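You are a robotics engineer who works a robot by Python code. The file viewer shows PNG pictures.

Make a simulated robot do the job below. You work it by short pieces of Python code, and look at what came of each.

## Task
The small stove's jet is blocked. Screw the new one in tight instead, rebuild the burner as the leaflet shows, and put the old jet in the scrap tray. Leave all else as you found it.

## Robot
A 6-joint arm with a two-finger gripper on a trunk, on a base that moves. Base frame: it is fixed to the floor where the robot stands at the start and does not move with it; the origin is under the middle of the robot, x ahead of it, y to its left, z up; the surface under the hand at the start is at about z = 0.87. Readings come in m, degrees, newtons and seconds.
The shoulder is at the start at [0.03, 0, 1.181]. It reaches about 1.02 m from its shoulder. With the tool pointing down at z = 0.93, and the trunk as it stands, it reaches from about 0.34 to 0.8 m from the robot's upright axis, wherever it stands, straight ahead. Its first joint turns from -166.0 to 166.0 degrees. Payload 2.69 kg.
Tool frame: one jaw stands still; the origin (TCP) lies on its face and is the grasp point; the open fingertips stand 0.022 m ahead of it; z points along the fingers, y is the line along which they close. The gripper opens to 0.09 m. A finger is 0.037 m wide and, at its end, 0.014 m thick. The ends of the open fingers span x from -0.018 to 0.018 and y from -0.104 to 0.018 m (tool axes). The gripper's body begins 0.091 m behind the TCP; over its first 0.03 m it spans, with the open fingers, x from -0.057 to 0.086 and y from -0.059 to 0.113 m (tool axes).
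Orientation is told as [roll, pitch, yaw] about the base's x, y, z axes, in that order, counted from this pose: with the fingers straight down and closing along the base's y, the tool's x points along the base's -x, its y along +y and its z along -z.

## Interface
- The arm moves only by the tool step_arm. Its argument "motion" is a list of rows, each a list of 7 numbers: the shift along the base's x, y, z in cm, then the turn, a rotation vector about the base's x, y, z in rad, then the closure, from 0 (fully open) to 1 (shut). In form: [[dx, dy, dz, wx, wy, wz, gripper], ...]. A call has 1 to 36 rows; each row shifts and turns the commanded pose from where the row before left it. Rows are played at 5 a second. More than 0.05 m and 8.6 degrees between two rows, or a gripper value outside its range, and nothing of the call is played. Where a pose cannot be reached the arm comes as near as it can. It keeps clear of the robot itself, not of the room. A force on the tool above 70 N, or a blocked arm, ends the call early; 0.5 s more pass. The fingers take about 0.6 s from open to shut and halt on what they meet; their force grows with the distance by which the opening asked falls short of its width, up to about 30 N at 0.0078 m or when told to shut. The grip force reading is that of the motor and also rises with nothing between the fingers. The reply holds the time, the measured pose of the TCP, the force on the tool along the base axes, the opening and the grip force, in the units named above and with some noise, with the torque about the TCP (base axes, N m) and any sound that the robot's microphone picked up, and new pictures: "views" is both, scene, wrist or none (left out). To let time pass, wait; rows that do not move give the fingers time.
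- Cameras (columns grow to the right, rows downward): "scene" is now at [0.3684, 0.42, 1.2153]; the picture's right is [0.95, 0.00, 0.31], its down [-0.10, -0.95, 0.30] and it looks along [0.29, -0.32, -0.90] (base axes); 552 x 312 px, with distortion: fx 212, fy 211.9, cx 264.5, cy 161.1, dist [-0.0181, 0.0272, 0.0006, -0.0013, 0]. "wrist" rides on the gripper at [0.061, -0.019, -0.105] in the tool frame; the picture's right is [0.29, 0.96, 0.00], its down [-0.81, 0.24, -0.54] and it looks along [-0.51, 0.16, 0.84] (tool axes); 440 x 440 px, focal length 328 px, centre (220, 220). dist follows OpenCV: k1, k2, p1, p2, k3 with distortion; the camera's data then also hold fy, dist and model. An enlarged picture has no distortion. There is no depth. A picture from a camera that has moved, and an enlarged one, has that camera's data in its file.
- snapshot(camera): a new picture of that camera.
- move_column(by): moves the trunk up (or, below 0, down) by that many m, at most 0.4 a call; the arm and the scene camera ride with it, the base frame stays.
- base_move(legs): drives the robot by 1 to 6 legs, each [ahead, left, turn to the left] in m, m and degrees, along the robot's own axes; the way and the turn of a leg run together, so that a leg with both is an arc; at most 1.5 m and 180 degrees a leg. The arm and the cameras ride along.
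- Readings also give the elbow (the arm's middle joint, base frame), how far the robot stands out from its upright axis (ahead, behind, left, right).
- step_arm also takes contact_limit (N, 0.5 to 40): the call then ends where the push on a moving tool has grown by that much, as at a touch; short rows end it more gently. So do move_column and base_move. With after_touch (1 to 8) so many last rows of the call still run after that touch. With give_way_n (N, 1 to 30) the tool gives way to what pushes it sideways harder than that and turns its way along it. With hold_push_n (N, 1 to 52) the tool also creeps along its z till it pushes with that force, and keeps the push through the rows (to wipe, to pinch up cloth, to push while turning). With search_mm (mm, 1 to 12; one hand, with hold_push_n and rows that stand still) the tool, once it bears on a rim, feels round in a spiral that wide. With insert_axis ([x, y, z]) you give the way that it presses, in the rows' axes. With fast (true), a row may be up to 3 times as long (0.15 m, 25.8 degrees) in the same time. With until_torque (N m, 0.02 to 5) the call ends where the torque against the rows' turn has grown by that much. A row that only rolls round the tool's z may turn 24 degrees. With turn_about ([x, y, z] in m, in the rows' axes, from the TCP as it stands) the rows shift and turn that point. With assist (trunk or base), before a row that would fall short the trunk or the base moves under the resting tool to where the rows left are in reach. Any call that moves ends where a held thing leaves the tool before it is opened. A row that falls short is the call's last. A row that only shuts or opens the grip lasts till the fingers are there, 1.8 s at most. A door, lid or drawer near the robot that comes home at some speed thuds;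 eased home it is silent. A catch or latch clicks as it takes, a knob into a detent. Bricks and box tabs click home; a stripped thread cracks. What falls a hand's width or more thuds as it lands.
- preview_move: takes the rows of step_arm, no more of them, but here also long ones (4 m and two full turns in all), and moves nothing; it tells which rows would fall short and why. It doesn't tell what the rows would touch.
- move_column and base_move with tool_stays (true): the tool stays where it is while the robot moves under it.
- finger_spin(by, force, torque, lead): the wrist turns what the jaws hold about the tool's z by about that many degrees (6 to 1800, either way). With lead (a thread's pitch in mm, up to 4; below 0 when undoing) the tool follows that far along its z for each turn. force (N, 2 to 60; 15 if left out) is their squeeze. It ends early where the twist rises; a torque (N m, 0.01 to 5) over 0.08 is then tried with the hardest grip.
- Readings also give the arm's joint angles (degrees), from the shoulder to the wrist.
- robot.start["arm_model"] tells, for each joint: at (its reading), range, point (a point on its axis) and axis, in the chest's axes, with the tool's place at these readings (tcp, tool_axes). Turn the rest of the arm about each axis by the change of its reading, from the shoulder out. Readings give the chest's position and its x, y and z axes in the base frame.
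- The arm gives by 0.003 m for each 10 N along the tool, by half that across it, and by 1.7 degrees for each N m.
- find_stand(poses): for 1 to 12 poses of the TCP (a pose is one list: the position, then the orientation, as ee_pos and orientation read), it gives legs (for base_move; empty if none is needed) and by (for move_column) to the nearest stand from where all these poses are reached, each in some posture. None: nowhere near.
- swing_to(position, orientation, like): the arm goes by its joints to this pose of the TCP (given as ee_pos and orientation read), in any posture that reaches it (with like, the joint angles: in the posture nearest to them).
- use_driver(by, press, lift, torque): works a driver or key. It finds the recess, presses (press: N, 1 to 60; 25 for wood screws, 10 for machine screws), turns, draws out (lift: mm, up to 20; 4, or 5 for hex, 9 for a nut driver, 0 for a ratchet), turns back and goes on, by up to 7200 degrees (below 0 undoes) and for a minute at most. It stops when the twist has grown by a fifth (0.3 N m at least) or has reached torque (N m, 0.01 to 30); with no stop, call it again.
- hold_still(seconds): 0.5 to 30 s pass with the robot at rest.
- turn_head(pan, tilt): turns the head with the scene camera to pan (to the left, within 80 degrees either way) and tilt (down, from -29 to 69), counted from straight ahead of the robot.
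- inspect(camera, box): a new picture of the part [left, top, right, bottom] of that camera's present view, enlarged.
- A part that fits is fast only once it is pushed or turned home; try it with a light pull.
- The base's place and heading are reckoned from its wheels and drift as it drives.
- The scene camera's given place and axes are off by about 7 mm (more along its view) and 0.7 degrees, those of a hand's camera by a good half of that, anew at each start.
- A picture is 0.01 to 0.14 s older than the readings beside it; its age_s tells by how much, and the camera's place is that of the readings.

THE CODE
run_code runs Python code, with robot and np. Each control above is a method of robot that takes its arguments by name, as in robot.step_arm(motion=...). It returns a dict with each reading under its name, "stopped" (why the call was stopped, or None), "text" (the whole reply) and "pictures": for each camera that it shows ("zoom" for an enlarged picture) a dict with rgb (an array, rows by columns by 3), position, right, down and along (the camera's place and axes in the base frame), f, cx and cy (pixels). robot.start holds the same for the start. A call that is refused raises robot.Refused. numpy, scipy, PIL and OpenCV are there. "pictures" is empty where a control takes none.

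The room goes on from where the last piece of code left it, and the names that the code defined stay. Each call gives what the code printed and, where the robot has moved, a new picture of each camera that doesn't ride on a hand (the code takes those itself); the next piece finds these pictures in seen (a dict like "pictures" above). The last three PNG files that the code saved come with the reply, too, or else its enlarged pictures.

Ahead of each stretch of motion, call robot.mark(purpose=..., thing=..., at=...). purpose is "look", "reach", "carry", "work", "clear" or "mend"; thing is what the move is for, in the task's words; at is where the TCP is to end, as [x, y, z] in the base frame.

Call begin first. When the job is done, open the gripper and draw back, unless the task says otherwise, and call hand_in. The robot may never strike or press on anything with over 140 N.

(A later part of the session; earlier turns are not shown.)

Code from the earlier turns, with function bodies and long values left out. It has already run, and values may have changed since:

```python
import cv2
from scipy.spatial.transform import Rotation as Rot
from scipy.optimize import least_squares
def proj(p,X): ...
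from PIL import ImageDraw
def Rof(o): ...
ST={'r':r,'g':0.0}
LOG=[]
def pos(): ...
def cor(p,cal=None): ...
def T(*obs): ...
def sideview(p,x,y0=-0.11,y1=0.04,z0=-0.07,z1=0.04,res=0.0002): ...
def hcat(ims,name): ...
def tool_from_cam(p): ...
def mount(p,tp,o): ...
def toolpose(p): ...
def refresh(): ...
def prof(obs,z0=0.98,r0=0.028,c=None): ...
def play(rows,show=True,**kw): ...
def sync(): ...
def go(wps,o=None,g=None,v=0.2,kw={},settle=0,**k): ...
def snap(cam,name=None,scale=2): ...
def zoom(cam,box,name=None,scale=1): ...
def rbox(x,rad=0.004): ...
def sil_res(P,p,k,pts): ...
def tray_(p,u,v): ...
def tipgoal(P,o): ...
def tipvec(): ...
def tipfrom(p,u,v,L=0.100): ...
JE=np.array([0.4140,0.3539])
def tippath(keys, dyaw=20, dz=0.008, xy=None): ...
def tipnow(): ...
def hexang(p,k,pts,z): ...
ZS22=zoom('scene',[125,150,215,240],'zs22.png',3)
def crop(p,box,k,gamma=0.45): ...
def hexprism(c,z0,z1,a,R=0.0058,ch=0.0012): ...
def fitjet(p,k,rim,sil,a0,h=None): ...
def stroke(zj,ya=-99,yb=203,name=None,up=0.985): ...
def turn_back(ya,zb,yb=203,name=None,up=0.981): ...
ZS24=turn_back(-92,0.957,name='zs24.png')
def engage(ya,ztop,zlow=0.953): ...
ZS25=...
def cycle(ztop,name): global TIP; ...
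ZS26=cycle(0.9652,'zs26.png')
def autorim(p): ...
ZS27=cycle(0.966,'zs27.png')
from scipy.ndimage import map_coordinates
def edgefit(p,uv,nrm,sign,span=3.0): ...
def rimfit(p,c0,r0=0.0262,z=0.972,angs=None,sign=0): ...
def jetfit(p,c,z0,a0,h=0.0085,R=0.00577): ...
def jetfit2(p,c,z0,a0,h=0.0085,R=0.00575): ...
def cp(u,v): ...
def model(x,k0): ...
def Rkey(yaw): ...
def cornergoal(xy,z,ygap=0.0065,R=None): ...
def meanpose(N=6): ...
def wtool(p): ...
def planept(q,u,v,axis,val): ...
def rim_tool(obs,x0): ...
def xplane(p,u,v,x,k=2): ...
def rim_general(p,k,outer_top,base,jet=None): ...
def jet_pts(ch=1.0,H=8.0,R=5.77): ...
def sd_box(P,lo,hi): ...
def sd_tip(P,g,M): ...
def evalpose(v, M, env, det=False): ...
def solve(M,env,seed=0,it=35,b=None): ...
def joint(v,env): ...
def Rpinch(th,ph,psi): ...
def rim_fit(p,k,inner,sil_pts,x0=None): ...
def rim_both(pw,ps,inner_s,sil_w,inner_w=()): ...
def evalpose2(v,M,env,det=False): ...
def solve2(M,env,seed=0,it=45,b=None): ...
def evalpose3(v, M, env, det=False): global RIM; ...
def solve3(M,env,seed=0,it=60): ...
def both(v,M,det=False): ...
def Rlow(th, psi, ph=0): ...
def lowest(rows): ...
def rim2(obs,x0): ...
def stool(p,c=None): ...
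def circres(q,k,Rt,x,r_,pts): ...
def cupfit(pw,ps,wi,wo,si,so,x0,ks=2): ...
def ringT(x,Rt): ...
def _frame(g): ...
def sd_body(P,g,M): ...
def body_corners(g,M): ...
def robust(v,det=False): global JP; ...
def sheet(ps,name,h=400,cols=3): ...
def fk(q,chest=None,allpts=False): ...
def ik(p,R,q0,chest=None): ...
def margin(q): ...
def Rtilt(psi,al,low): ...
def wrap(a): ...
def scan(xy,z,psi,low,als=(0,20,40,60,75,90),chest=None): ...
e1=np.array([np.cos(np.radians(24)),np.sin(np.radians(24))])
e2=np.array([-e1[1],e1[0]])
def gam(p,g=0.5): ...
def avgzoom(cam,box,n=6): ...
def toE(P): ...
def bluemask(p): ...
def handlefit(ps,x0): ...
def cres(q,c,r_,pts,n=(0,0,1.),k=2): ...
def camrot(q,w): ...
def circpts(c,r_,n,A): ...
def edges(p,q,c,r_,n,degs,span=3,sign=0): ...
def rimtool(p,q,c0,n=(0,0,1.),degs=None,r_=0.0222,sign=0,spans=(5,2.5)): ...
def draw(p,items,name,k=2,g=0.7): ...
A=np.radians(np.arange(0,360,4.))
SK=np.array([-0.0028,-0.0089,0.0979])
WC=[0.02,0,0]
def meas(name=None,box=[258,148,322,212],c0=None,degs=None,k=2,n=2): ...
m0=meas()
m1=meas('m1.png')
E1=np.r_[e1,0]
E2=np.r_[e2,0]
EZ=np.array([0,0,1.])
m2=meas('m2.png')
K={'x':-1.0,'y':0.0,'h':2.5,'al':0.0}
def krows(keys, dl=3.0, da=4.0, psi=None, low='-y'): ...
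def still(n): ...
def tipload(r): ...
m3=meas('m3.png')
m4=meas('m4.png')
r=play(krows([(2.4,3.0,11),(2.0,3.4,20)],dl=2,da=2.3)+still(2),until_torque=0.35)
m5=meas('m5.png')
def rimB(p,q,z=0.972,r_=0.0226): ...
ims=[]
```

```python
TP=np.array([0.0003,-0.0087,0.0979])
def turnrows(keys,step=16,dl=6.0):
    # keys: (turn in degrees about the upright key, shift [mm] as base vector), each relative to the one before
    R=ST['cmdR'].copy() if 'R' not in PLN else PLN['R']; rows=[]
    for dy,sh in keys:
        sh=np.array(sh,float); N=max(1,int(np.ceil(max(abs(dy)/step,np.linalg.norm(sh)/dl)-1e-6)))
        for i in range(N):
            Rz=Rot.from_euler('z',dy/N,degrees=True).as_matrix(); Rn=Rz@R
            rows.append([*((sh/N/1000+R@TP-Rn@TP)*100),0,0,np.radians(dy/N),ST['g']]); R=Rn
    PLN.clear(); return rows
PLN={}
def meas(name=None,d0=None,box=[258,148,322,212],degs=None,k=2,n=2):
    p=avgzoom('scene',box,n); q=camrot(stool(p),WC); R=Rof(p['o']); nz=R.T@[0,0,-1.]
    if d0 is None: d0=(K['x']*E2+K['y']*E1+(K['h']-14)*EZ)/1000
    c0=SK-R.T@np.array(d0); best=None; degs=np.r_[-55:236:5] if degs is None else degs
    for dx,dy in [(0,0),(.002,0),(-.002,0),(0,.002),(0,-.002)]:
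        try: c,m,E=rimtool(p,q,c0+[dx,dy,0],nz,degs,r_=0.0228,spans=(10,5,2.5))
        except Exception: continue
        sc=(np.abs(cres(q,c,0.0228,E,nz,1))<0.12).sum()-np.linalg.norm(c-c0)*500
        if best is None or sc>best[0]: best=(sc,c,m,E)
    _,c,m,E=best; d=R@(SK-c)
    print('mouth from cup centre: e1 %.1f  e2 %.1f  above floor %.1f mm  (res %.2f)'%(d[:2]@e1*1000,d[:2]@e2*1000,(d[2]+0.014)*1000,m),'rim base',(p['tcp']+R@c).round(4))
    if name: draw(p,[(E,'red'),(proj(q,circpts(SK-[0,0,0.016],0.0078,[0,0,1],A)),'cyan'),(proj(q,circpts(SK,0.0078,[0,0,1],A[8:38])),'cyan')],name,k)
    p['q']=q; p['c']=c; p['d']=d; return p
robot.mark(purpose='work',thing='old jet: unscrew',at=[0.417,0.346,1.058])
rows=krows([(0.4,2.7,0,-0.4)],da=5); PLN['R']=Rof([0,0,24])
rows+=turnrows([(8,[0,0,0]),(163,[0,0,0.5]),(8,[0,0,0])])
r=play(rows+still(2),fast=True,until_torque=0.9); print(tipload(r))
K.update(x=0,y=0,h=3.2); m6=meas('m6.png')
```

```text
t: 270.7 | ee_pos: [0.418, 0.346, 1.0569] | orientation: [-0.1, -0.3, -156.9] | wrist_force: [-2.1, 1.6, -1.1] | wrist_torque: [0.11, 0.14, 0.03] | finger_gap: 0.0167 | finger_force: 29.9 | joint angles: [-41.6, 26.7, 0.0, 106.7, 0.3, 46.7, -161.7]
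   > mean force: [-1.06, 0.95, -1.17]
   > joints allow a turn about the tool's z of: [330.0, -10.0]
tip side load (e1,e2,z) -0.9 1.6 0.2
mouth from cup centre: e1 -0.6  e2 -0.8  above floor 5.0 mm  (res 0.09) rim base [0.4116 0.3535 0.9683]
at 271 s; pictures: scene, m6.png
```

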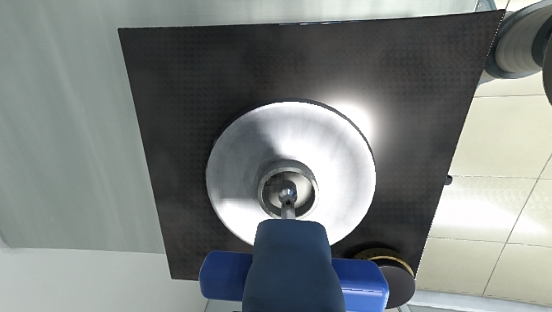

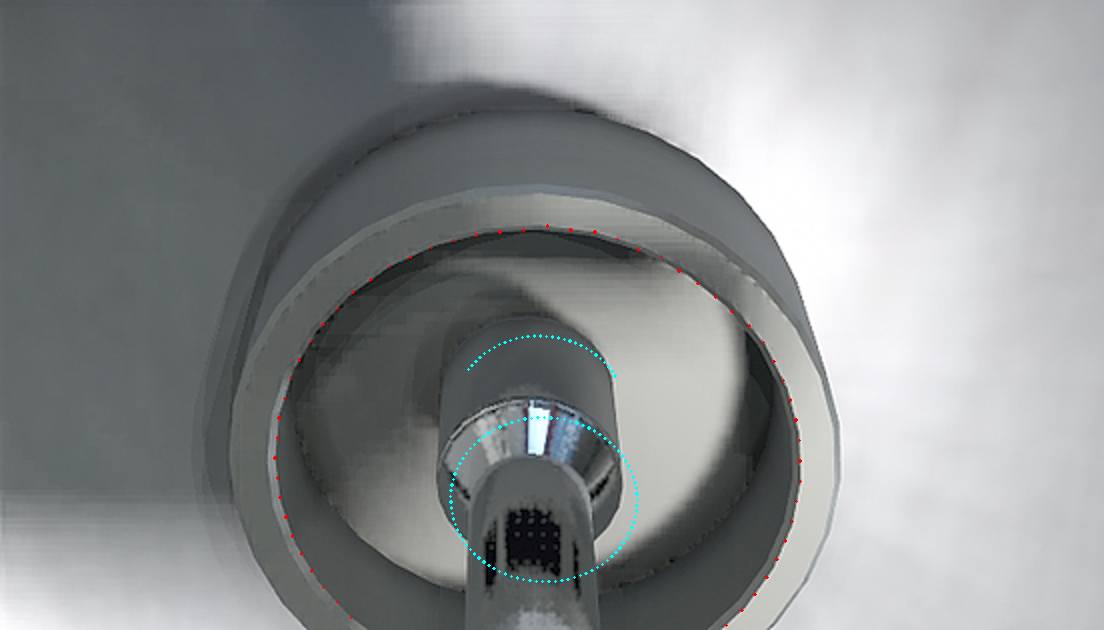

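```python
def findsock(p,w0=(0.02,0,0)):
    # turn the camera a little so that the socket's shoulder circle fits the picture
    degs=np.r_[10:171:4]; best=None; q0=stool(p); S_=SK-[0,0,0.016]
    g=cv2.GaussianBlur(np.asarray(p['rgb']).astype(np.float32).mean(2),(0,0),0.7); gx=cv2.Sobel(g,cv2.CV_32F,1,0); gy=cv2.Sobel(g,cv2.CV_32F,0,1)
    q=camrot(q0,w0); Ad=np.radians(np.r_[-25:206:3]); uv=proj(q,circpts(S_,0.0078,[0,0,1],Ad)); n_=proj(q,circpts(S_,0.0088,[0,0,1],Ad))-uv; n_/=np.linalg.norm(n_,axis=1)[:,None]
    Am=np.radians(np.r_[35:146:3]); uv2=proj(q,circpts(SK,0.0078,[0,0,1],Am)); n2=proj(q,circpts(SK,0.0088,[0,0,1],Am))-uv2; n2/=np.linalg.norm(n2,axis=1)[:,None]
    uv=np.r_[uv,uv2]; n_=np.r_[n_,n2]; sp=int(q['f']*0.022)
    for du in np.arange(-sp,sp+0.1,0.5):
        for dv in np.arange(-sp,sp+0.1,0.5):
            c=[uv[:,1]+dv-0.5,uv[:,0]+du-0.5]; sc=np.sqrt(np.abs(map_coordinates(gx,c,order=1)*n_[:,0]+map_coordinates(gy,c,order=1)*n_[:,1])).mean()
            if best is None or sc>best[0]: best=(sc,du,dv)
    t=proj(q,[S_])[0]+best[1:]
    s=least_squares(lambda w:proj(camrot(q0,[w[0],w[1],0]),[S_])[0]-t,w0[:2],x_scale=1e-3); return [s.x[0],s.x[1],0]
def meas(name=None,d0=None,box=[258,148,322,212],degs=None,k=2,n=2,p=None,w=None):
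    p=avgzoom('scene',box,n) if p is None else p; w=findsock(p) if w is None else w; q=camrot(stool(p),w); R=Rof(p['o']); nz=R.T@[0,0,-1.]
    if d0 is None: d0=(K['x']*E2+K['y']*E1+(K['h']-14)*EZ)/1000
    c0=SK-R.T@np.array(d0); best=None; degs=np.r_[-55:236:5] if degs is None else degs
    for dx,dy in [(0,0),(.002,0),(-.002,0),(0,.002),(0,-.002)]:
        try: c,m,E=rimtool(p,q,c0+[dx,dy,0],nz,degs,r_=0.0228,spans=(10,5,2.5))
        except Exception: continue
        sc=(np.abs(cres(q,c,0.0228,E,nz,1))<0.12).sum()-np.linalg.norm(c-c0)*500
        if best is None or sc>best[0]: best=(sc,c,m,E)
    _,c,m,E=best; d=R@(SK-c)
    print('mouth from cup centre: e1 %.1f  e2 %.1f  above floor %.1f mm  (res %.2f)'%(d[:2]@e1*1000,d[:2]@e2*1000,(d[2]+0.014)*1000,m),'w',np.round(w[:2],4))
    if name: draw(p,[(E,'red'),(proj(q,circpts(SK-[0,0,0.016],0.0078,[0,0,1],A)),'cyan'),(proj(q,circpts(SK,0.0078,[0,0,1],A[8:38])),'cyan')],name,k)
    p['q']=q; p['c']=c; p['d']=d; return p
for m_,h in [(m1,19),(m2,2.5),(m3,3),(m4,6.5),(m5,4),(m6,4)]: meas(p=m_,d0=[0,0,(h-14)/1000])
sh=-0.8*E1+1.2*E2
r=play(turnrows([(-1,sh+[0,0,3]),(0,[0,0,12]),(-13,[0,0,8]),(-277,[0,0,0]),(-11,[0,0,0])],step=22,dl=8)+still(1),fast=True)
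K.update(x=0,y=0,h=26); m7=meas('m7.png')
```

```text
mouth from cup centre: e1 0.4  e2 0.7  above floor 19.1 mm  (res 0.06) w [0.02 0.  ]
mouth from cup centre: e1 -0.0  e2 0.0  above floor 2.3 mm  (res 0.05) w [ 0.0177 -0.0005]
mouth from cup centre: e1 0.2  e2 1.4  above floor 2.7 mm  (res 0.05) w [ 0.0172 -0.0001]
mouth from cup centre: e1 -0.0  e2 1.6  above floor 6.6 mm  (res 0.04) w [0.021  0.0014]
mouth from cup centre: e1 0.0  e2 2.1  above floor 4.2 mm  (res 0.03) w [0.0182 0.0019]
mouth from cup centre: e1 0.7  e2 -2.2  above floor 4.4 mm  (res 0.12) w [0.0112 0.0065]
t: 275.0 | ee_pos: [0.4228, 0.3519, 1.0803] | orientation: [0.1, 0.0, -99.0] | wrist_force: [-0.2, -1.3, -0.7] | wrist_torque: [0.0, 0.01, 0.0] | finger_gap: 0.0167 | finger_force: 29.6 | joint angles: [-42.0, 25.5, 0.0, 104.4, -0.1, 49.9, 141.0]
   > joints allow a turn about the tool's z of: [30.0, -310.0]
mouth from cup centre: e1 1.0  e2 0.4  above floor 26.1 mm  (res 0.07) w [0.0093 0.0045]
at 275 s; pictures: scene, m7.png
```

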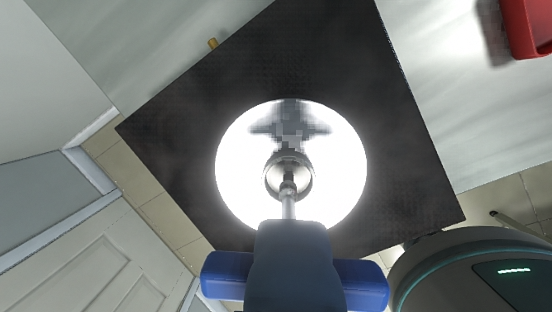

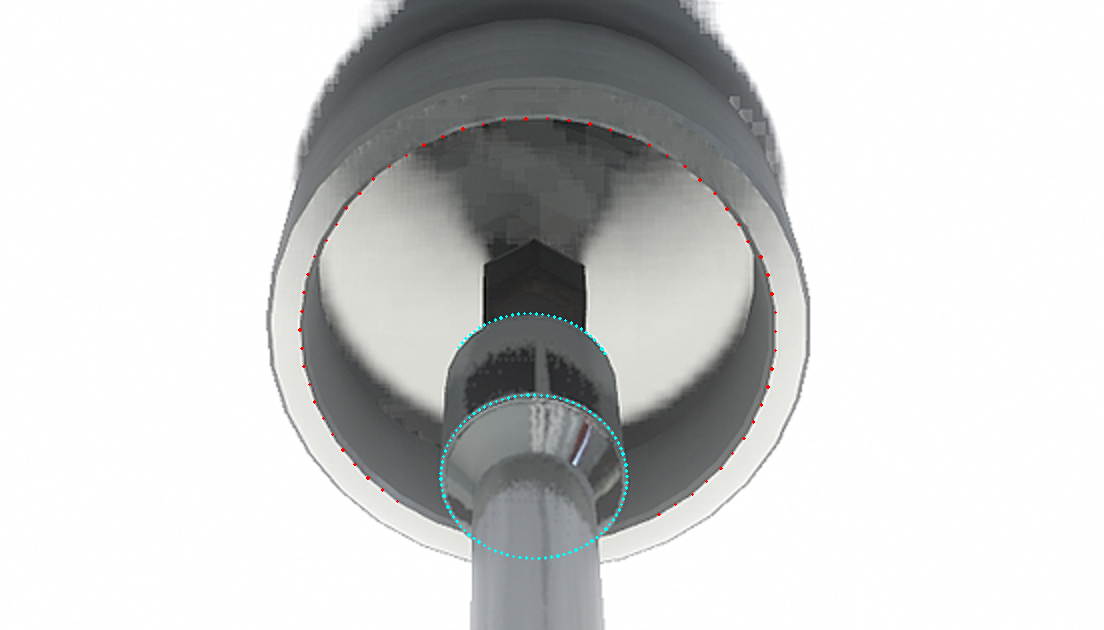

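```python
def guide(m_,half=45,k=7,g=0.5):
    q=m_['q']; R=Rof(m_['o']); nz=R.T@[0,0,-1.]; c=m_['c']
    uv=proj(q,[c+0.008*nz])[0]; b=[int(uv[0]-half),int(uv[1]-half),int(uv[0]+half),int(uv[1]+half)]
    im=crop(m_,b,k,g); d=ImageDraw.Draw(im)
    for dz,col in [(0.014,'red'),(0.012,'orange'),(0.010,'yellow'),(0.008,'lime')]:
        P=(proj(q,circpts(c+nz*dz,0.0058 if dz<0.014 else 0.003,nz,np.radians(np.arange(0,360,6.))))-b[:2])*k
        for u,v in P: d.ellipse([u-1,v-1,u+1,v+1],fill=col)
    return im
m7=meas(n=6); m0=meas(p=m0,d0=[0,0,0.013])
hcat([guide(m0),guide(m7)],'c1.png')
```

```text
mouth from cup centre: e1 1.0  e2 0.4  above floor 26.1 mm  (res 0.07) w [0.0093 0.0045]
mouth from cup centre: e1 -1.7  e2 1.2  above floor 27.9 mm  (res 0.06) w [0.0205 0.    ]
at 275 s; pictures: c1.png
```

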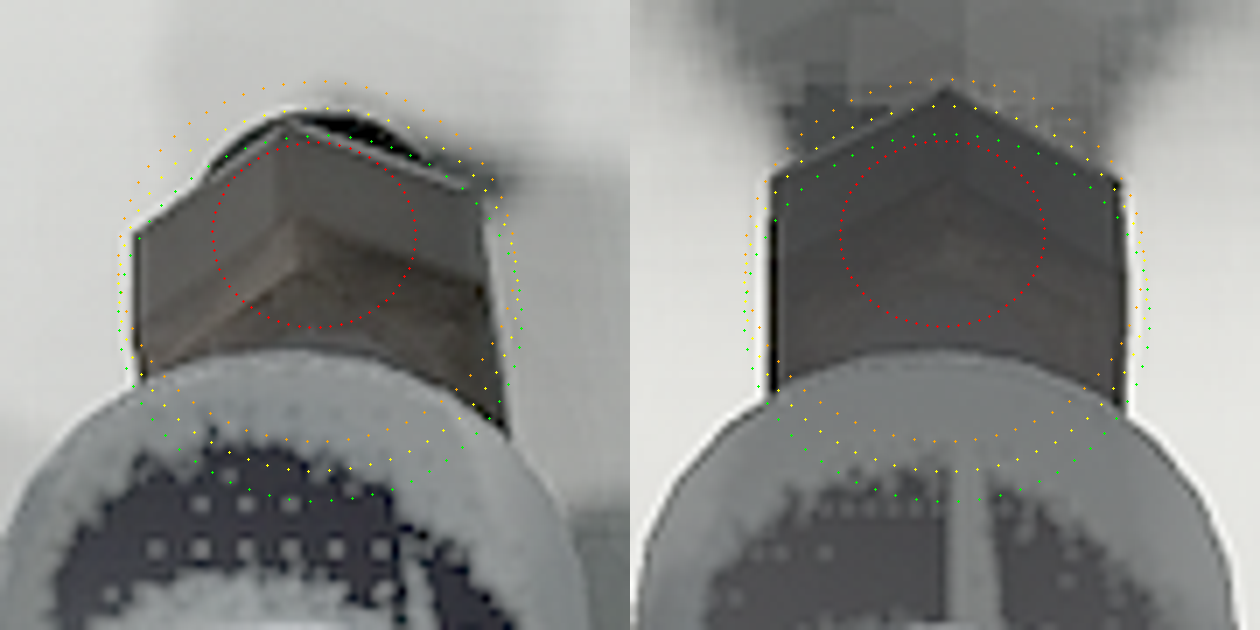

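```python
robot.mark(purpose='reach',thing='old jet, with the socket',at=[0.4115,0.3615,1.078])
r=play(turnrows([(10,[0,0,0]),(103,-0.8*E1-0.4*E2+[0,0,-2]),(10,[0,0,0])],step=21)+still(1),fast=True)
K.update(x=0,y=0,h=24); m8=meas('m8.png',n=6)
hcat([guide(m0),guide(m8)],'c1.png')
```

```text
t: 276.7 | ee_pos: [0.41, 0.3616, 1.0793] | orientation: [-0.1, 0.0, 23.8] | wrist_force: [0.0, 0.3, -0.6] | wrist_torque: [0.02, 0.01, -0.01] | finger_gap: 0.0167 | finger_force: 29.8 | joint angles: [-43.6, 25.5, 0.0, 104.9, -0.2, 49.5, 20.0]
   > joints allow a turn about the tool's z of: [150.0, -190.0]
mouth from cup centre: e1 -2.0  e2 0.7  above floor 23.2 mm  (res 0.06) w [0.0135 0.0027]
at 277 s; pictures: scene, m8.png, c1.png
```

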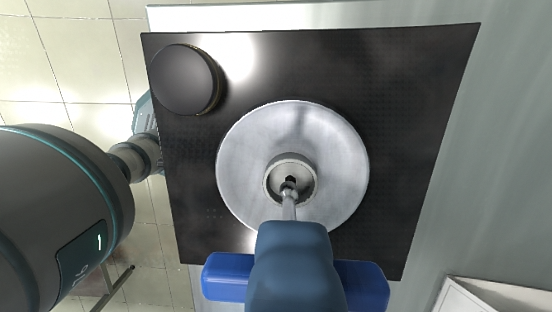

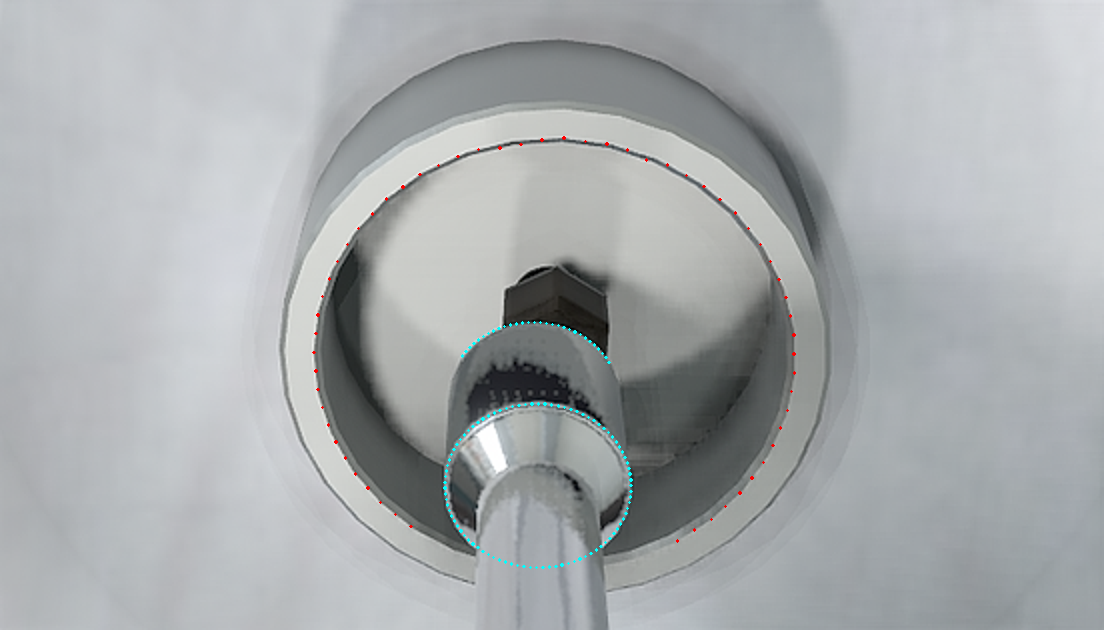

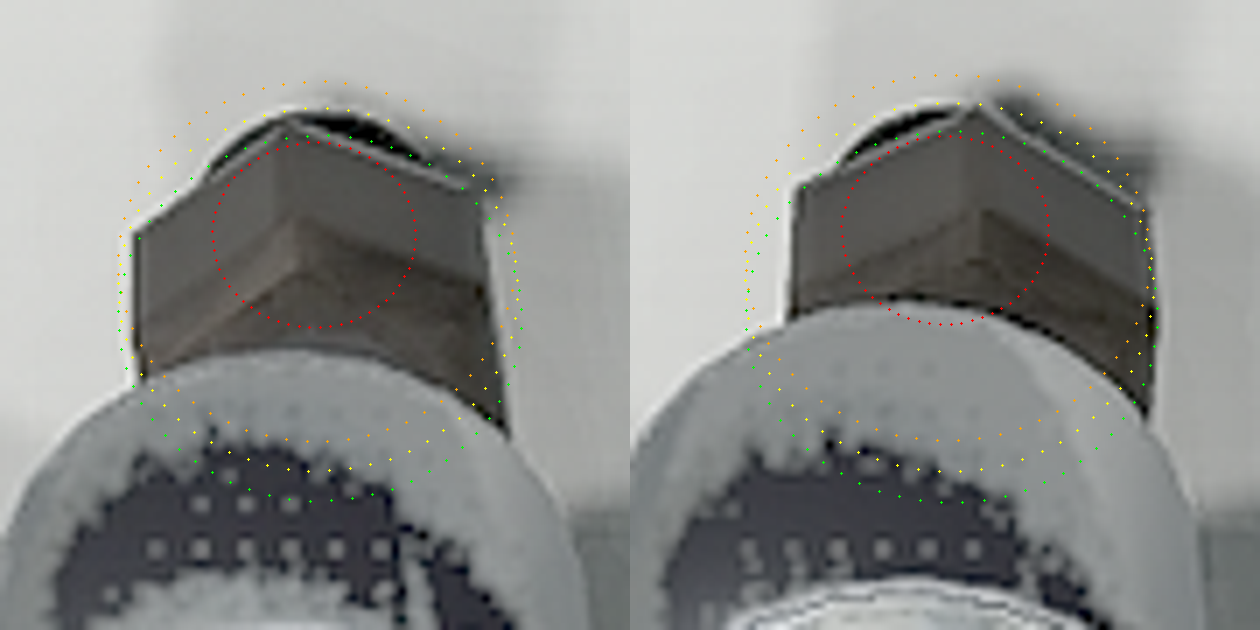

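```python
K.update(x=0.7,y=-2.0,h=23.2,al=0)
rows=krows([(-0.3,17,0,0.4)],dl=3.5); r=play(rows+still(1),show=False); K.update(h=17); m9=meas()
K.update(x=m9['d']@E2*1000,y=m9['d']@E1*1000,h=m9['d'][2]*1000+14)
rows=krows([(-0.2,14,0,0.5),(-0.2,3.0,0,0.5)],dl=3.0); r=play(rows+still(2),contact_limit=4); print(tipload(r)); m10=meas('m10.png')
```

```text
mouth from cup centre: e1 0.4  e2 -1.5  above floor 17.6 mm  (res 0.06) w [0.014  0.0027]
t: 279.1 | ee_pos: [0.414, 0.3632, 1.0571] | orientation: [-0.2, 0.1, 23.8] | wrist_force: [-0.2, 0.1, -0.9] | wrist_torque: [-0.02, 0.03, -0.03] | finger_gap: 0.0167 | finger_force: 29.5 | joint angles: [-43.5, 27.5, 0.0, 105.3, -0.2, 47.2, 19.9]
   > mean force: [-0.28, 0.23, -1.06]
   > joints allow a turn about the tool's z of: [150.0, -190.0]
tip side load (e1,e2,z) -0.4 -0.1 0.0
mouth from cup centre: e1 0.6  e2 0.6  above floor 2.3 mm  (res 0.06) w [0.0145 0.0027]
at 279 s; pictures: scene, m10.png
```

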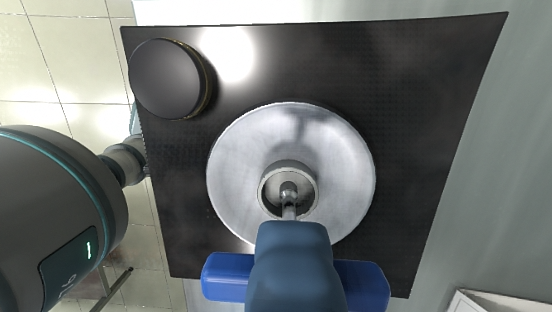

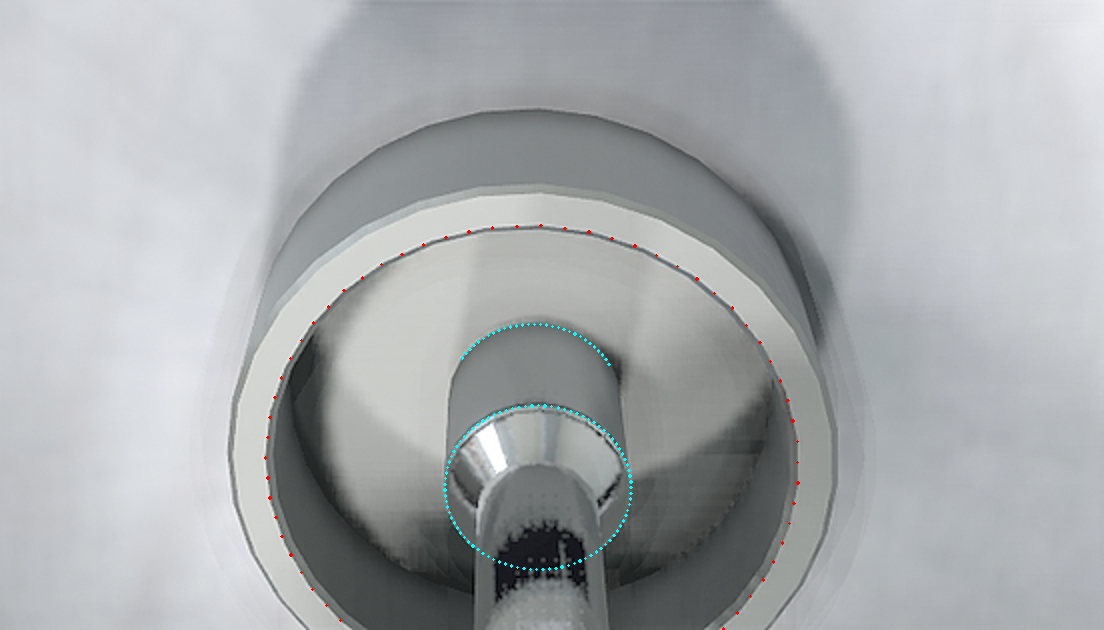

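```python
K.update(x=0.6,y=0.6,h=2.3,al=0)
robot.mark(purpose='work',thing='old jet: lever it out of its hole with the socket',at=[0.42,0.35,1.06])
r=play(krows([(2.8,3.0,10,0.1),(4.2,6.0,11,0.1)],dl=1.3,da=2.6)+still(3),until_torque=0.4); print(tipload(r)); m11=meas('m11.png')
```

```text
t: 281.6 | ee_pos: [0.4184, 0.3468, 1.0619] | orientation: [10.5, 0.1, 24.1] | wrist_force: [1.0, -2.5, -0.9] | wrist_torque: [-0.21, -0.05, 0.0] | finger_gap: 0.0167 | finger_force: 29.9 | joint angles: [-37.1, 25.5, 0.0, 108.7, 14.8, 44.3, 2.5]
   > mean force: [0.98, -2.12, -1.02]
   > joints allow a turn about the tool's z of: [170.0, -170.0]
tip side load (e1,e2,z) -0.4 -2.1 -0.2
mouth from cup centre: e1 -0.0  e2 1.5  above floor 7.5 mm  (res 0.04) w [0.0205 0.0019]
at 282 s; pictures: scene, m11.png
```

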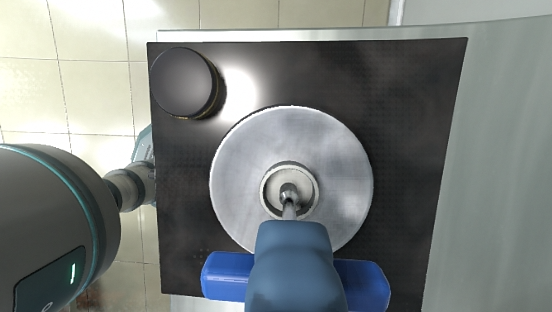

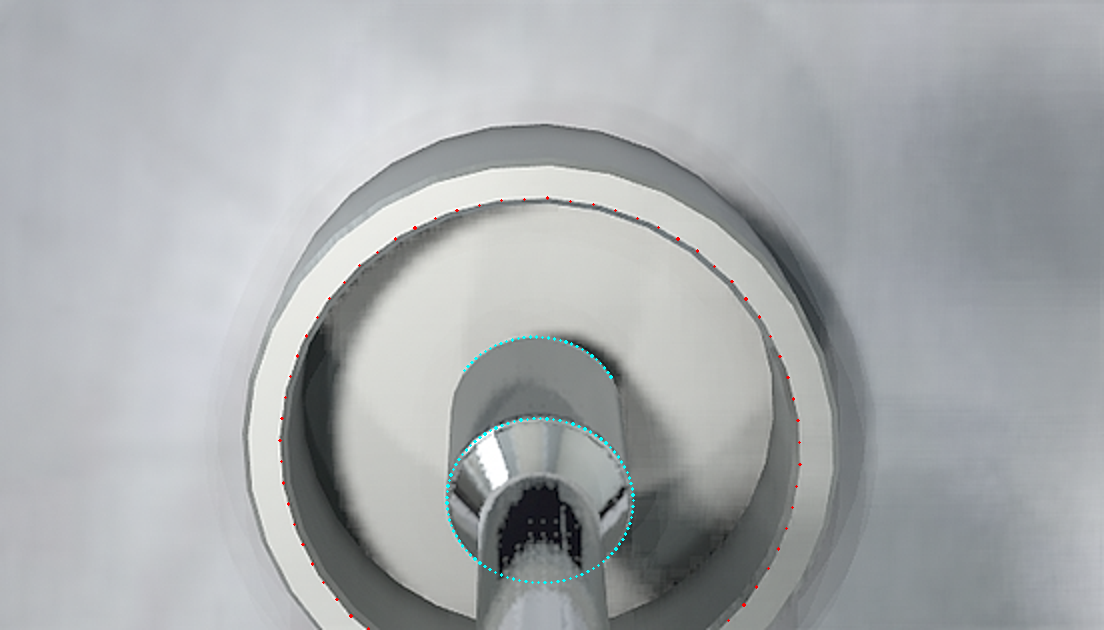

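```python
r=play(krows([(3.9,7.8,11,0.1)],dl=1.0)+still(3)); print(tipload(r)); m12=meas('m12.png',d0=0.002*E2-0.005*EZ)
```

```text
t: 282.7 | ee_pos: [0.4179, 0.3483, 1.0626] | orientation: [10.5, 0.1, 24.1] | wrist_force: [1.4, -2.5, -0.6] | wrist_torque: [-0.22, -0.11, -0.04] | finger_gap: 0.0172 | finger_force: 29.6 | joint angles: [-37.2, 25.3, 0.0, 108.7, 14.8, 44.5, 2.7]
   > mean force: [0.98, -1.98, -1.06]
   > joints allow a turn about the tool's z of: [170.0, -170.0]
tip side load (e1,e2,z) 0.1 -2.5 -0.2
mouth from cup centre: e1 -0.2  e2 1.7  above floor 9.4 mm  (res 0.04) w [0.0242 0.0025]
at 283 s; pictures: scene, m12.png
```

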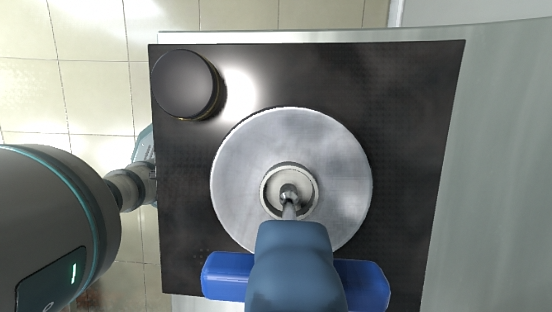

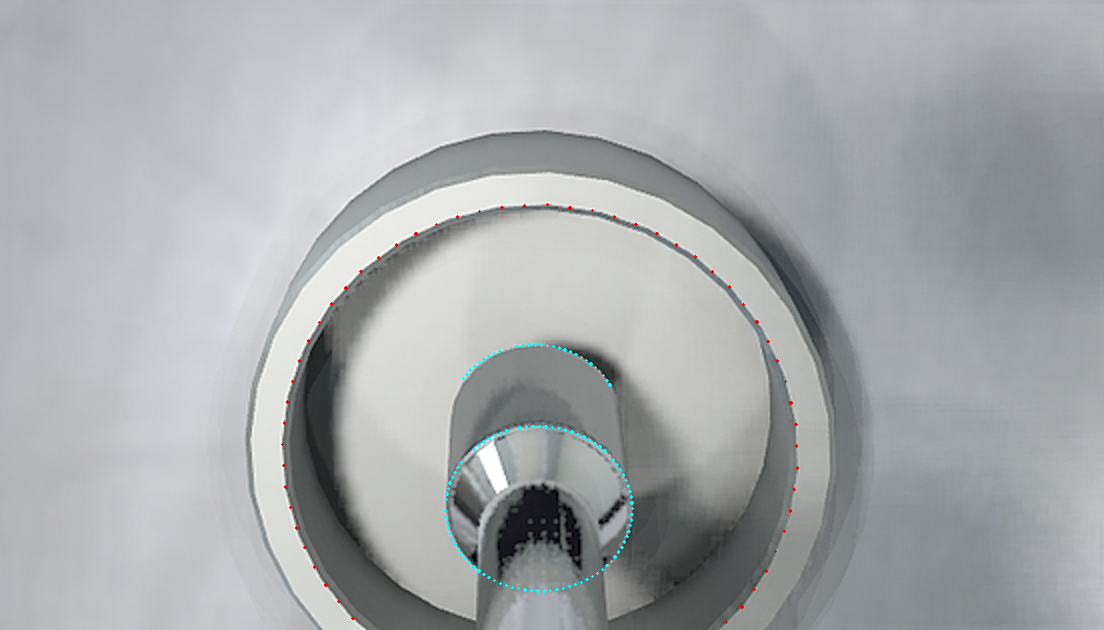

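```python
r=play(krows([(3.6,2.6,11,0.1),(3.6,2.9,19,0.1)],dl=2.0,da=2.7)+still(3),until_torque=0.3); print(tipload(r)); m13=meas('m13.png',d0=0.002*E2-0.010*EZ)
```

```text
t: 284.7 | ee_pos: [0.4253, 0.3344, 1.0571] | orientation: [18.7, 0.1, 24.1] | wrist_force: [0.2, 0.9, 1.8] | wrist_torque: [-0.05, 0.01, 0.0] | finger_gap: 0.0172 | finger_force: 30.0 | joint angles: [-31.9, 25.8, 0.0, 110.8, 27.3, 44.1, -12.1]
   > mean force: [0.42, 0.84, 0.94]
   > joints allow a turn about the tool's z of: [180.0, -160.0]
tip side load (e1,e2,z) -0.3 -0.4 -0.1
mouth from cup centre: e1 -0.1  e2 2.4  above floor 4.6 mm  (res 0.03) w [0.0214 0.0019]
at 285 s; pictures: scene, m13.png
```

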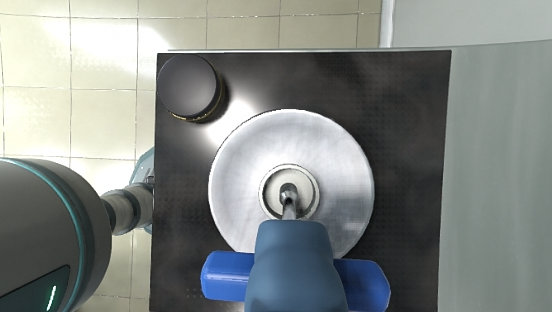

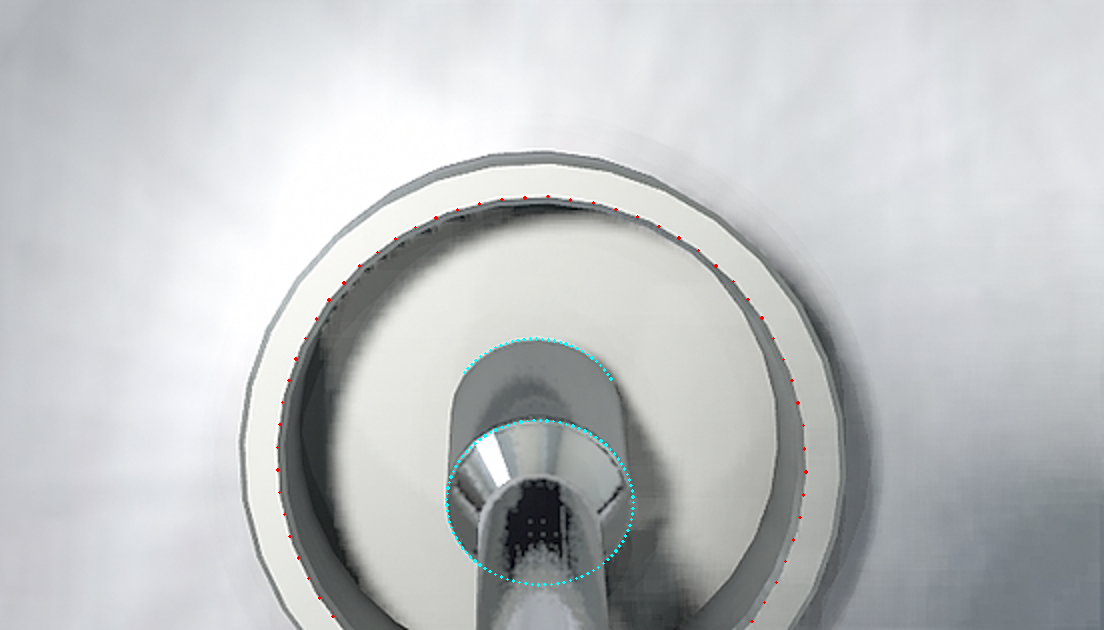

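```python
r=play(krows([(3.6,5.9,19,0.1)],dl=1.0)+still(2),contact_limit=9); print(tipload(r)); m14=meas('m14.png',d0=0.002*E2-0.007*EZ)
```

```text
t: 285.9 | ee_pos: [0.4243, 0.3349, 1.0578] | orientation: [18.7, -0.1, 24.1] | wrist_force: [0.6, 1.9, -6.0] | wrist_torque: [-0.03, -0.2, -0.05] | finger_gap: 0.0172 | finger_force: 29.5 | joint angles: [-32.1, 25.4, 0.0, 111.2, 27.2, 43.7, -11.9]
   > mean force: [1.07, 1.82, -5.61]
   > joints allow a turn about the tool's z of: [180.0, -160.0]
tip side load (e1,e2,z) 1.8 -1.1 -0.3
mouth from cup centre: e1 -0.1  e2 2.3  above floor 5.4 mm  (res 0.03) w [0.0214 0.0019]
at 286 s; pictures: scene, m14.png
```

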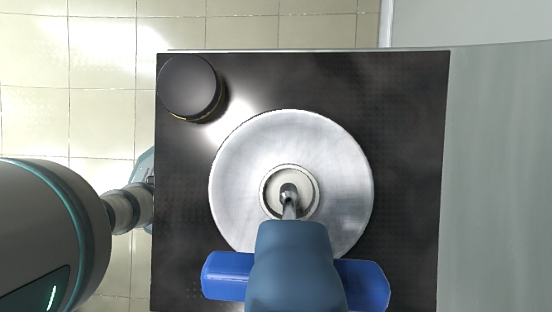

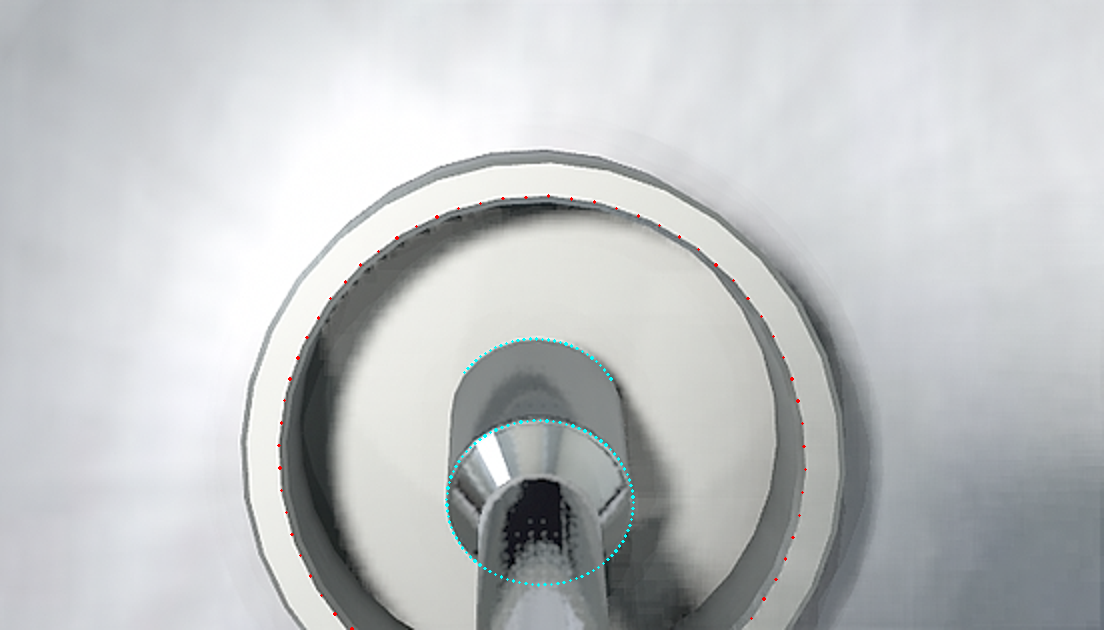

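```python
TP=np.array([0.0012,-0.0085,0.0979])
robot.mark(purpose='work',thing='old jet: unscrew',at=[0.415,0.349,1.06])
rows=krows([(3.4,3.0,16,0.4),(3.3,2.2,0,0.4)],da=4); PLN['R']=Rof([0,0,24])
rows+=turnrows([(8,[0,0,0]),(163,[0,0,3.0]),(8,[0,0,0.3])],step=14)
r=play(rows+still(3),fast=True,until_torque=0.9); print(tipload(r))
m15=meas('m15.png',d0=0.002*E2-0.008*EZ)
```

```text
t: 290.4 | ee_pos: [0.4162, 0.3467, 1.0625] | orientation: [0.5, -0.3, -156.9] | wrist_force: [0.0, -3.3, -1.3] | wrist_torque: [-0.27, 0.01, 0.0] | finger_gap: 0.0167 | finger_force: 29.5 | joint angles: [-42.3, 26.4, 0.0, 106.3, -0.6, 47.7, -160.3]
   > mean force: [-0.27, -2.82, -1.25]
   > joints allow a turn about the tool's z of: [330.0, -10.0]
tip side load (e1,e2,z) -1.2 -2.5 -0.2
mouth from cup centre: e1 0.6  e2 -0.9  above floor 9.9 mm  (res 0.10) w [0.0081 0.014 ]
at 290 s; pictures: scene, m15.png
```

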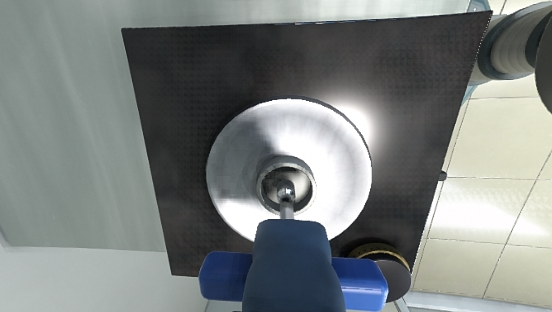

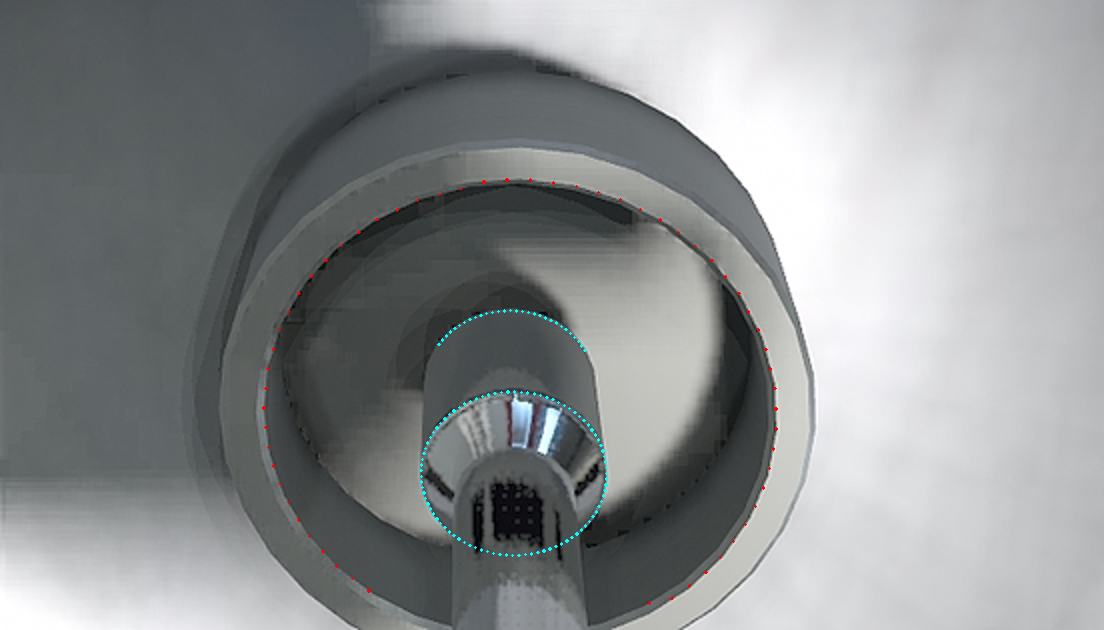

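```python
TP=np.array([0.0024,-0.0085,0.0979])
r=play(turnrows([(-1,-2.8*E2-0.6*E1),(0,[0,0,10]),(-13,[0,0,7]),(-277,[0,0,0]),(-11,[0,0,0])],step=22,dl=8)+still(1),fast=True)
K.update(x=0,y=0,h=25); m16=meas('m16.png',n=6)
hcat([guide(m7),guide(m16)],'c1.png')
```

```text
t: 294.4 | ee_pos: [0.4224, 0.3484, 1.078] | orientation: [-0.1, 0.0, -98.9] | wrist_force: [-0.3, -0.6, -1.4] | wrist_torque: [-0.01, -0.03, 0.02] | finger_gap: 0.0167 | finger_force: 30.6 | joint angles: [-41.6, 25.6, 0.0, 104.6, 0.1, 49.7, 140.5]
   > joints allow a turn about the tool's z of: [30.0, -310.0]
mouth from cup centre: e1 1.6  e2 -1.9  above floor 23.9 mm  (res 0.09) w [0.0067 0.0116]
at 294 s; pictures: scene, m16.png, c1.png
```

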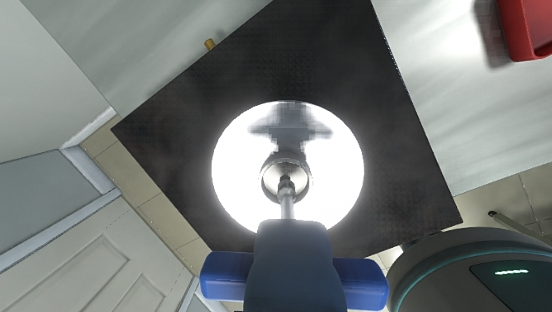

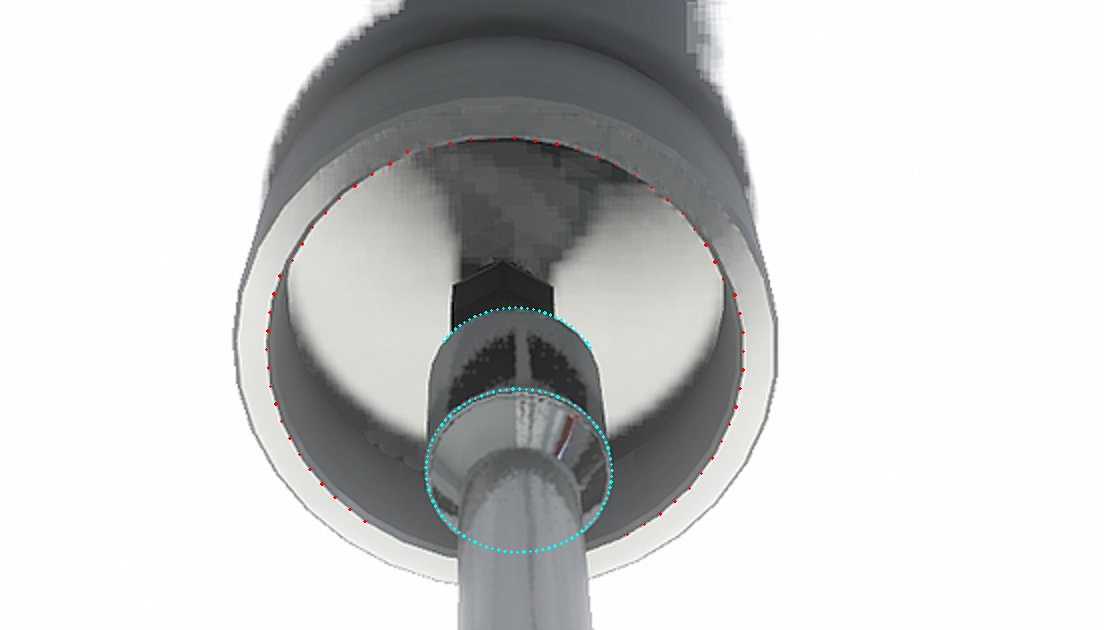

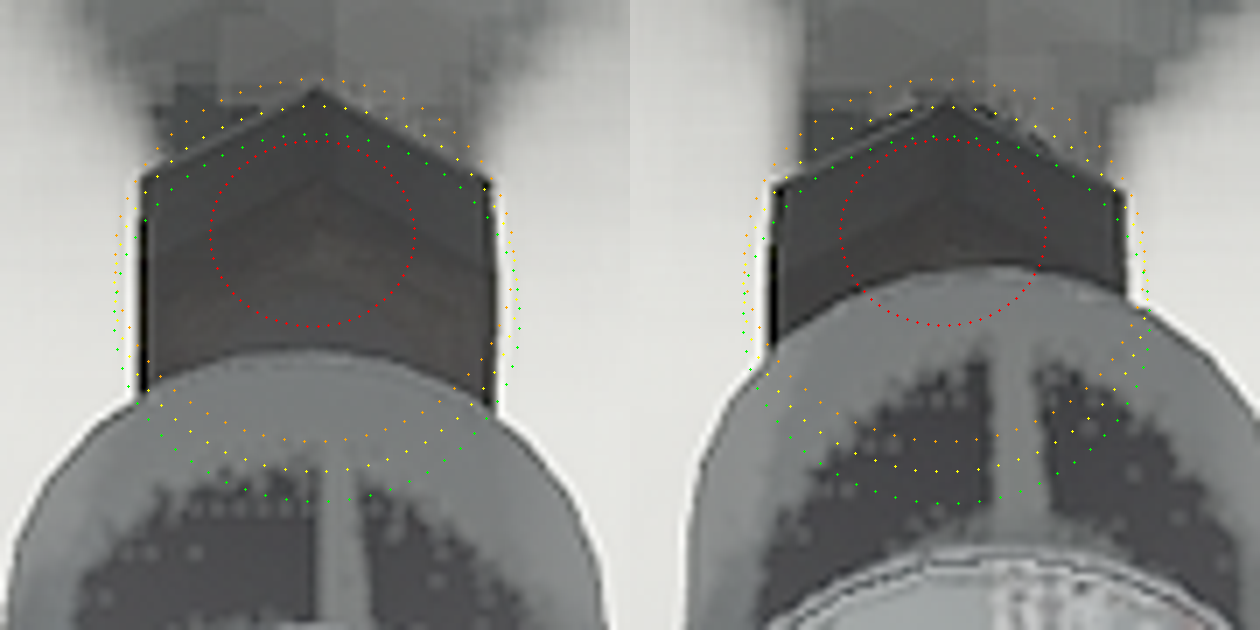

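```python
for i in (21,22,23):
    print(i,[l for l in LOG[i].split('\n') if not l.startswith(('ee_pos','wrist','finger','joint','elbow','trunk','robot x','stands','chest','head'))])
for i,l in enumerate(LOG):
    x=[s for s in l.split('\n') if 'sound' in s or 'click' in s or 'heard' in s or 'microphone' in s]
    if x: print(i,x)
```

```text
21 ['t: 60.5', 'orientation: [1.1, 1.7, -56.1]', 'turned: -4.0', 'stopped: the grip bears no more twist']
22 ['t: 63.5', 'orientation: [0.2, -0.1, -31.7]']
23 ['t: 115.7', 'orientation: [1.9, 1.8, 176.6]', 'turned: -111.0']
at 294 s; pictures: none, as the robot has not moved
```

```python
def seat(m_,h1=2.6,tgt=(0,0),hfast=15.5):
    R=Rof(m_['o']); d=m_['d']-0.0005*R[:,1]; h=d[2]*1000+14
    sh=-np.r_[d[:2],0]*1000+tgt[0]*E1+tgt[1]*E2
    play(turnrows([(0,sh+[0,0,-(h-hfast)*0.6]),(0,[0,0,-(h-hfast)*0.4])],dl=6),show=False)
    z0=pos()[2]; r=play(turnrows([(0,[0,0,h1-hfast])],dl=4.5),contact_limit=4.5,show=False)
    print('seat: went down %.1f of %.1f'%((z0-pos()[2])*1000,hfast-h1),r['wrist_force'],tipload(r),r['stopped']); return r
r=seat(m16)
assert not r['stopped']
r=play(turnrows([(8,[0,0,0]),(250,[0,0,0.6]),(36,2.7*E2+[0,0,0.5]),(8,[0,0,1.2]),(0,[0,0,2.0])],step=16,dl=1.3)+still(2),fast=True,until_torque=0.9); print(tipload(r))
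m17=meas('m17.png',d0=0.002*E2-0.007*EZ)
```

```text
seat: went down 11.9 of 12.9 [0.8, 1.4, -0.6] tip side load (e1,e2,z) 0.7 0.0 -0.1 None
t: 301.1 | ee_pos: [0.4143, 0.3475, 1.0605] | orientation: [0.6, 0.0, -157.0] | wrist_force: [2.3, -2.9, -1.1] | wrist_torque: [-0.26, -0.19, -0.07] | finger_gap: 0.0167 | finger_force: 30.2 | joint angles: [-42.5, 26.2, 0.0, 106.8, -0.8, 47.0, -160.0]
   > mean force: [2.35, -2.98, -1.36]
   > joints allow a turn about the tool's z of: [330.0, -10.0]
tip side load (e1,e2,z) 0.7 -3.2 -0.3
mouth from cup centre: e1 0.1  e2 -0.8  above floor 8.2 mm  (res 0.07) w [0.0039 0.0158]
at 301 s; pictures: scene, m17.png
```

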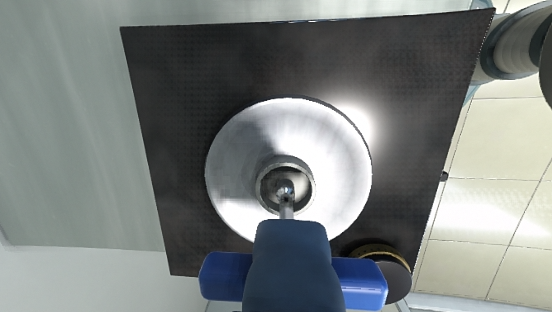

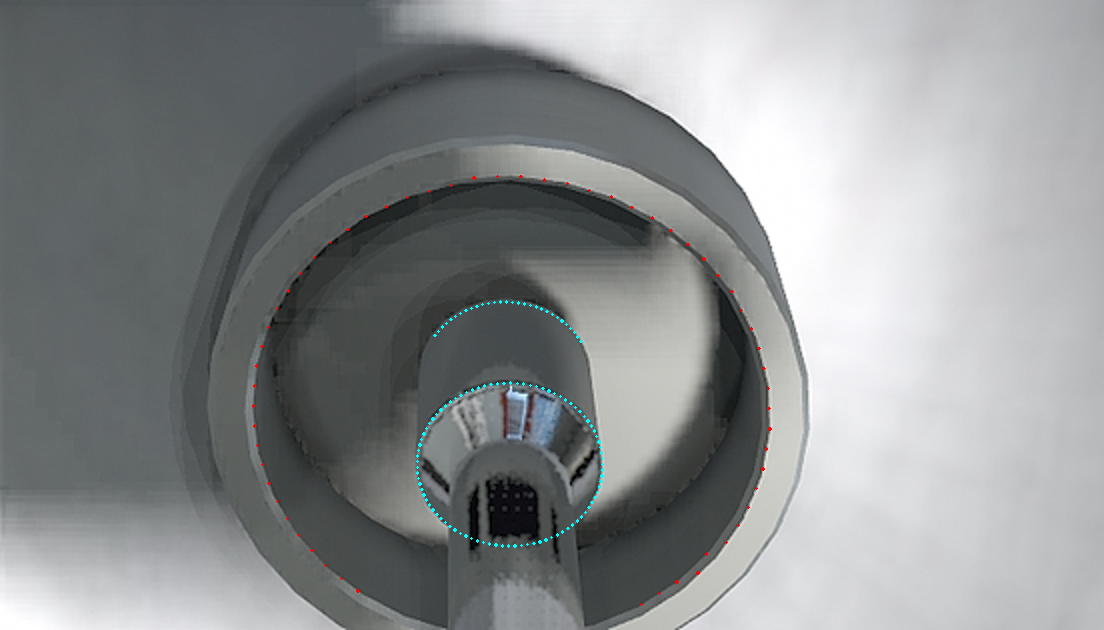

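```python
def backturn(sh,up=17.5,deg=-302):
    s_=np.sign(deg)
    return play(turnrows([(s_*1,sh),(0,[0,0,10]),(s_*13,[0,0,up-10]),(deg-s_*25,[0,0,0]),(s_*11,[0,0,0])],step=22,dl=8)+still(1),fast=True,show=False)
r=backturn(-2.4*E2+0.2*E1)
K.update(x=0,y=0,h=24); m18=meas('m18.png',n=6)
hcat([guide(m16),guide(m18)],'c1.png'); Wk=snap('wrist'); print(handlefit([(Wk,wtool(Wk))],[0,-0.009,0.002,0]))
```

```text
mouth from cup centre: e1 1.6  e2 0.6  above floor 23.5 mm  (res 0.08) w [0.0029 0.0139]
(array([-0.0017, -0.0091,  0.0057,  0.1681]), np.float64(0.42891504496815686))
at 305 s; pictures: scene, m18.png, c1.png
```

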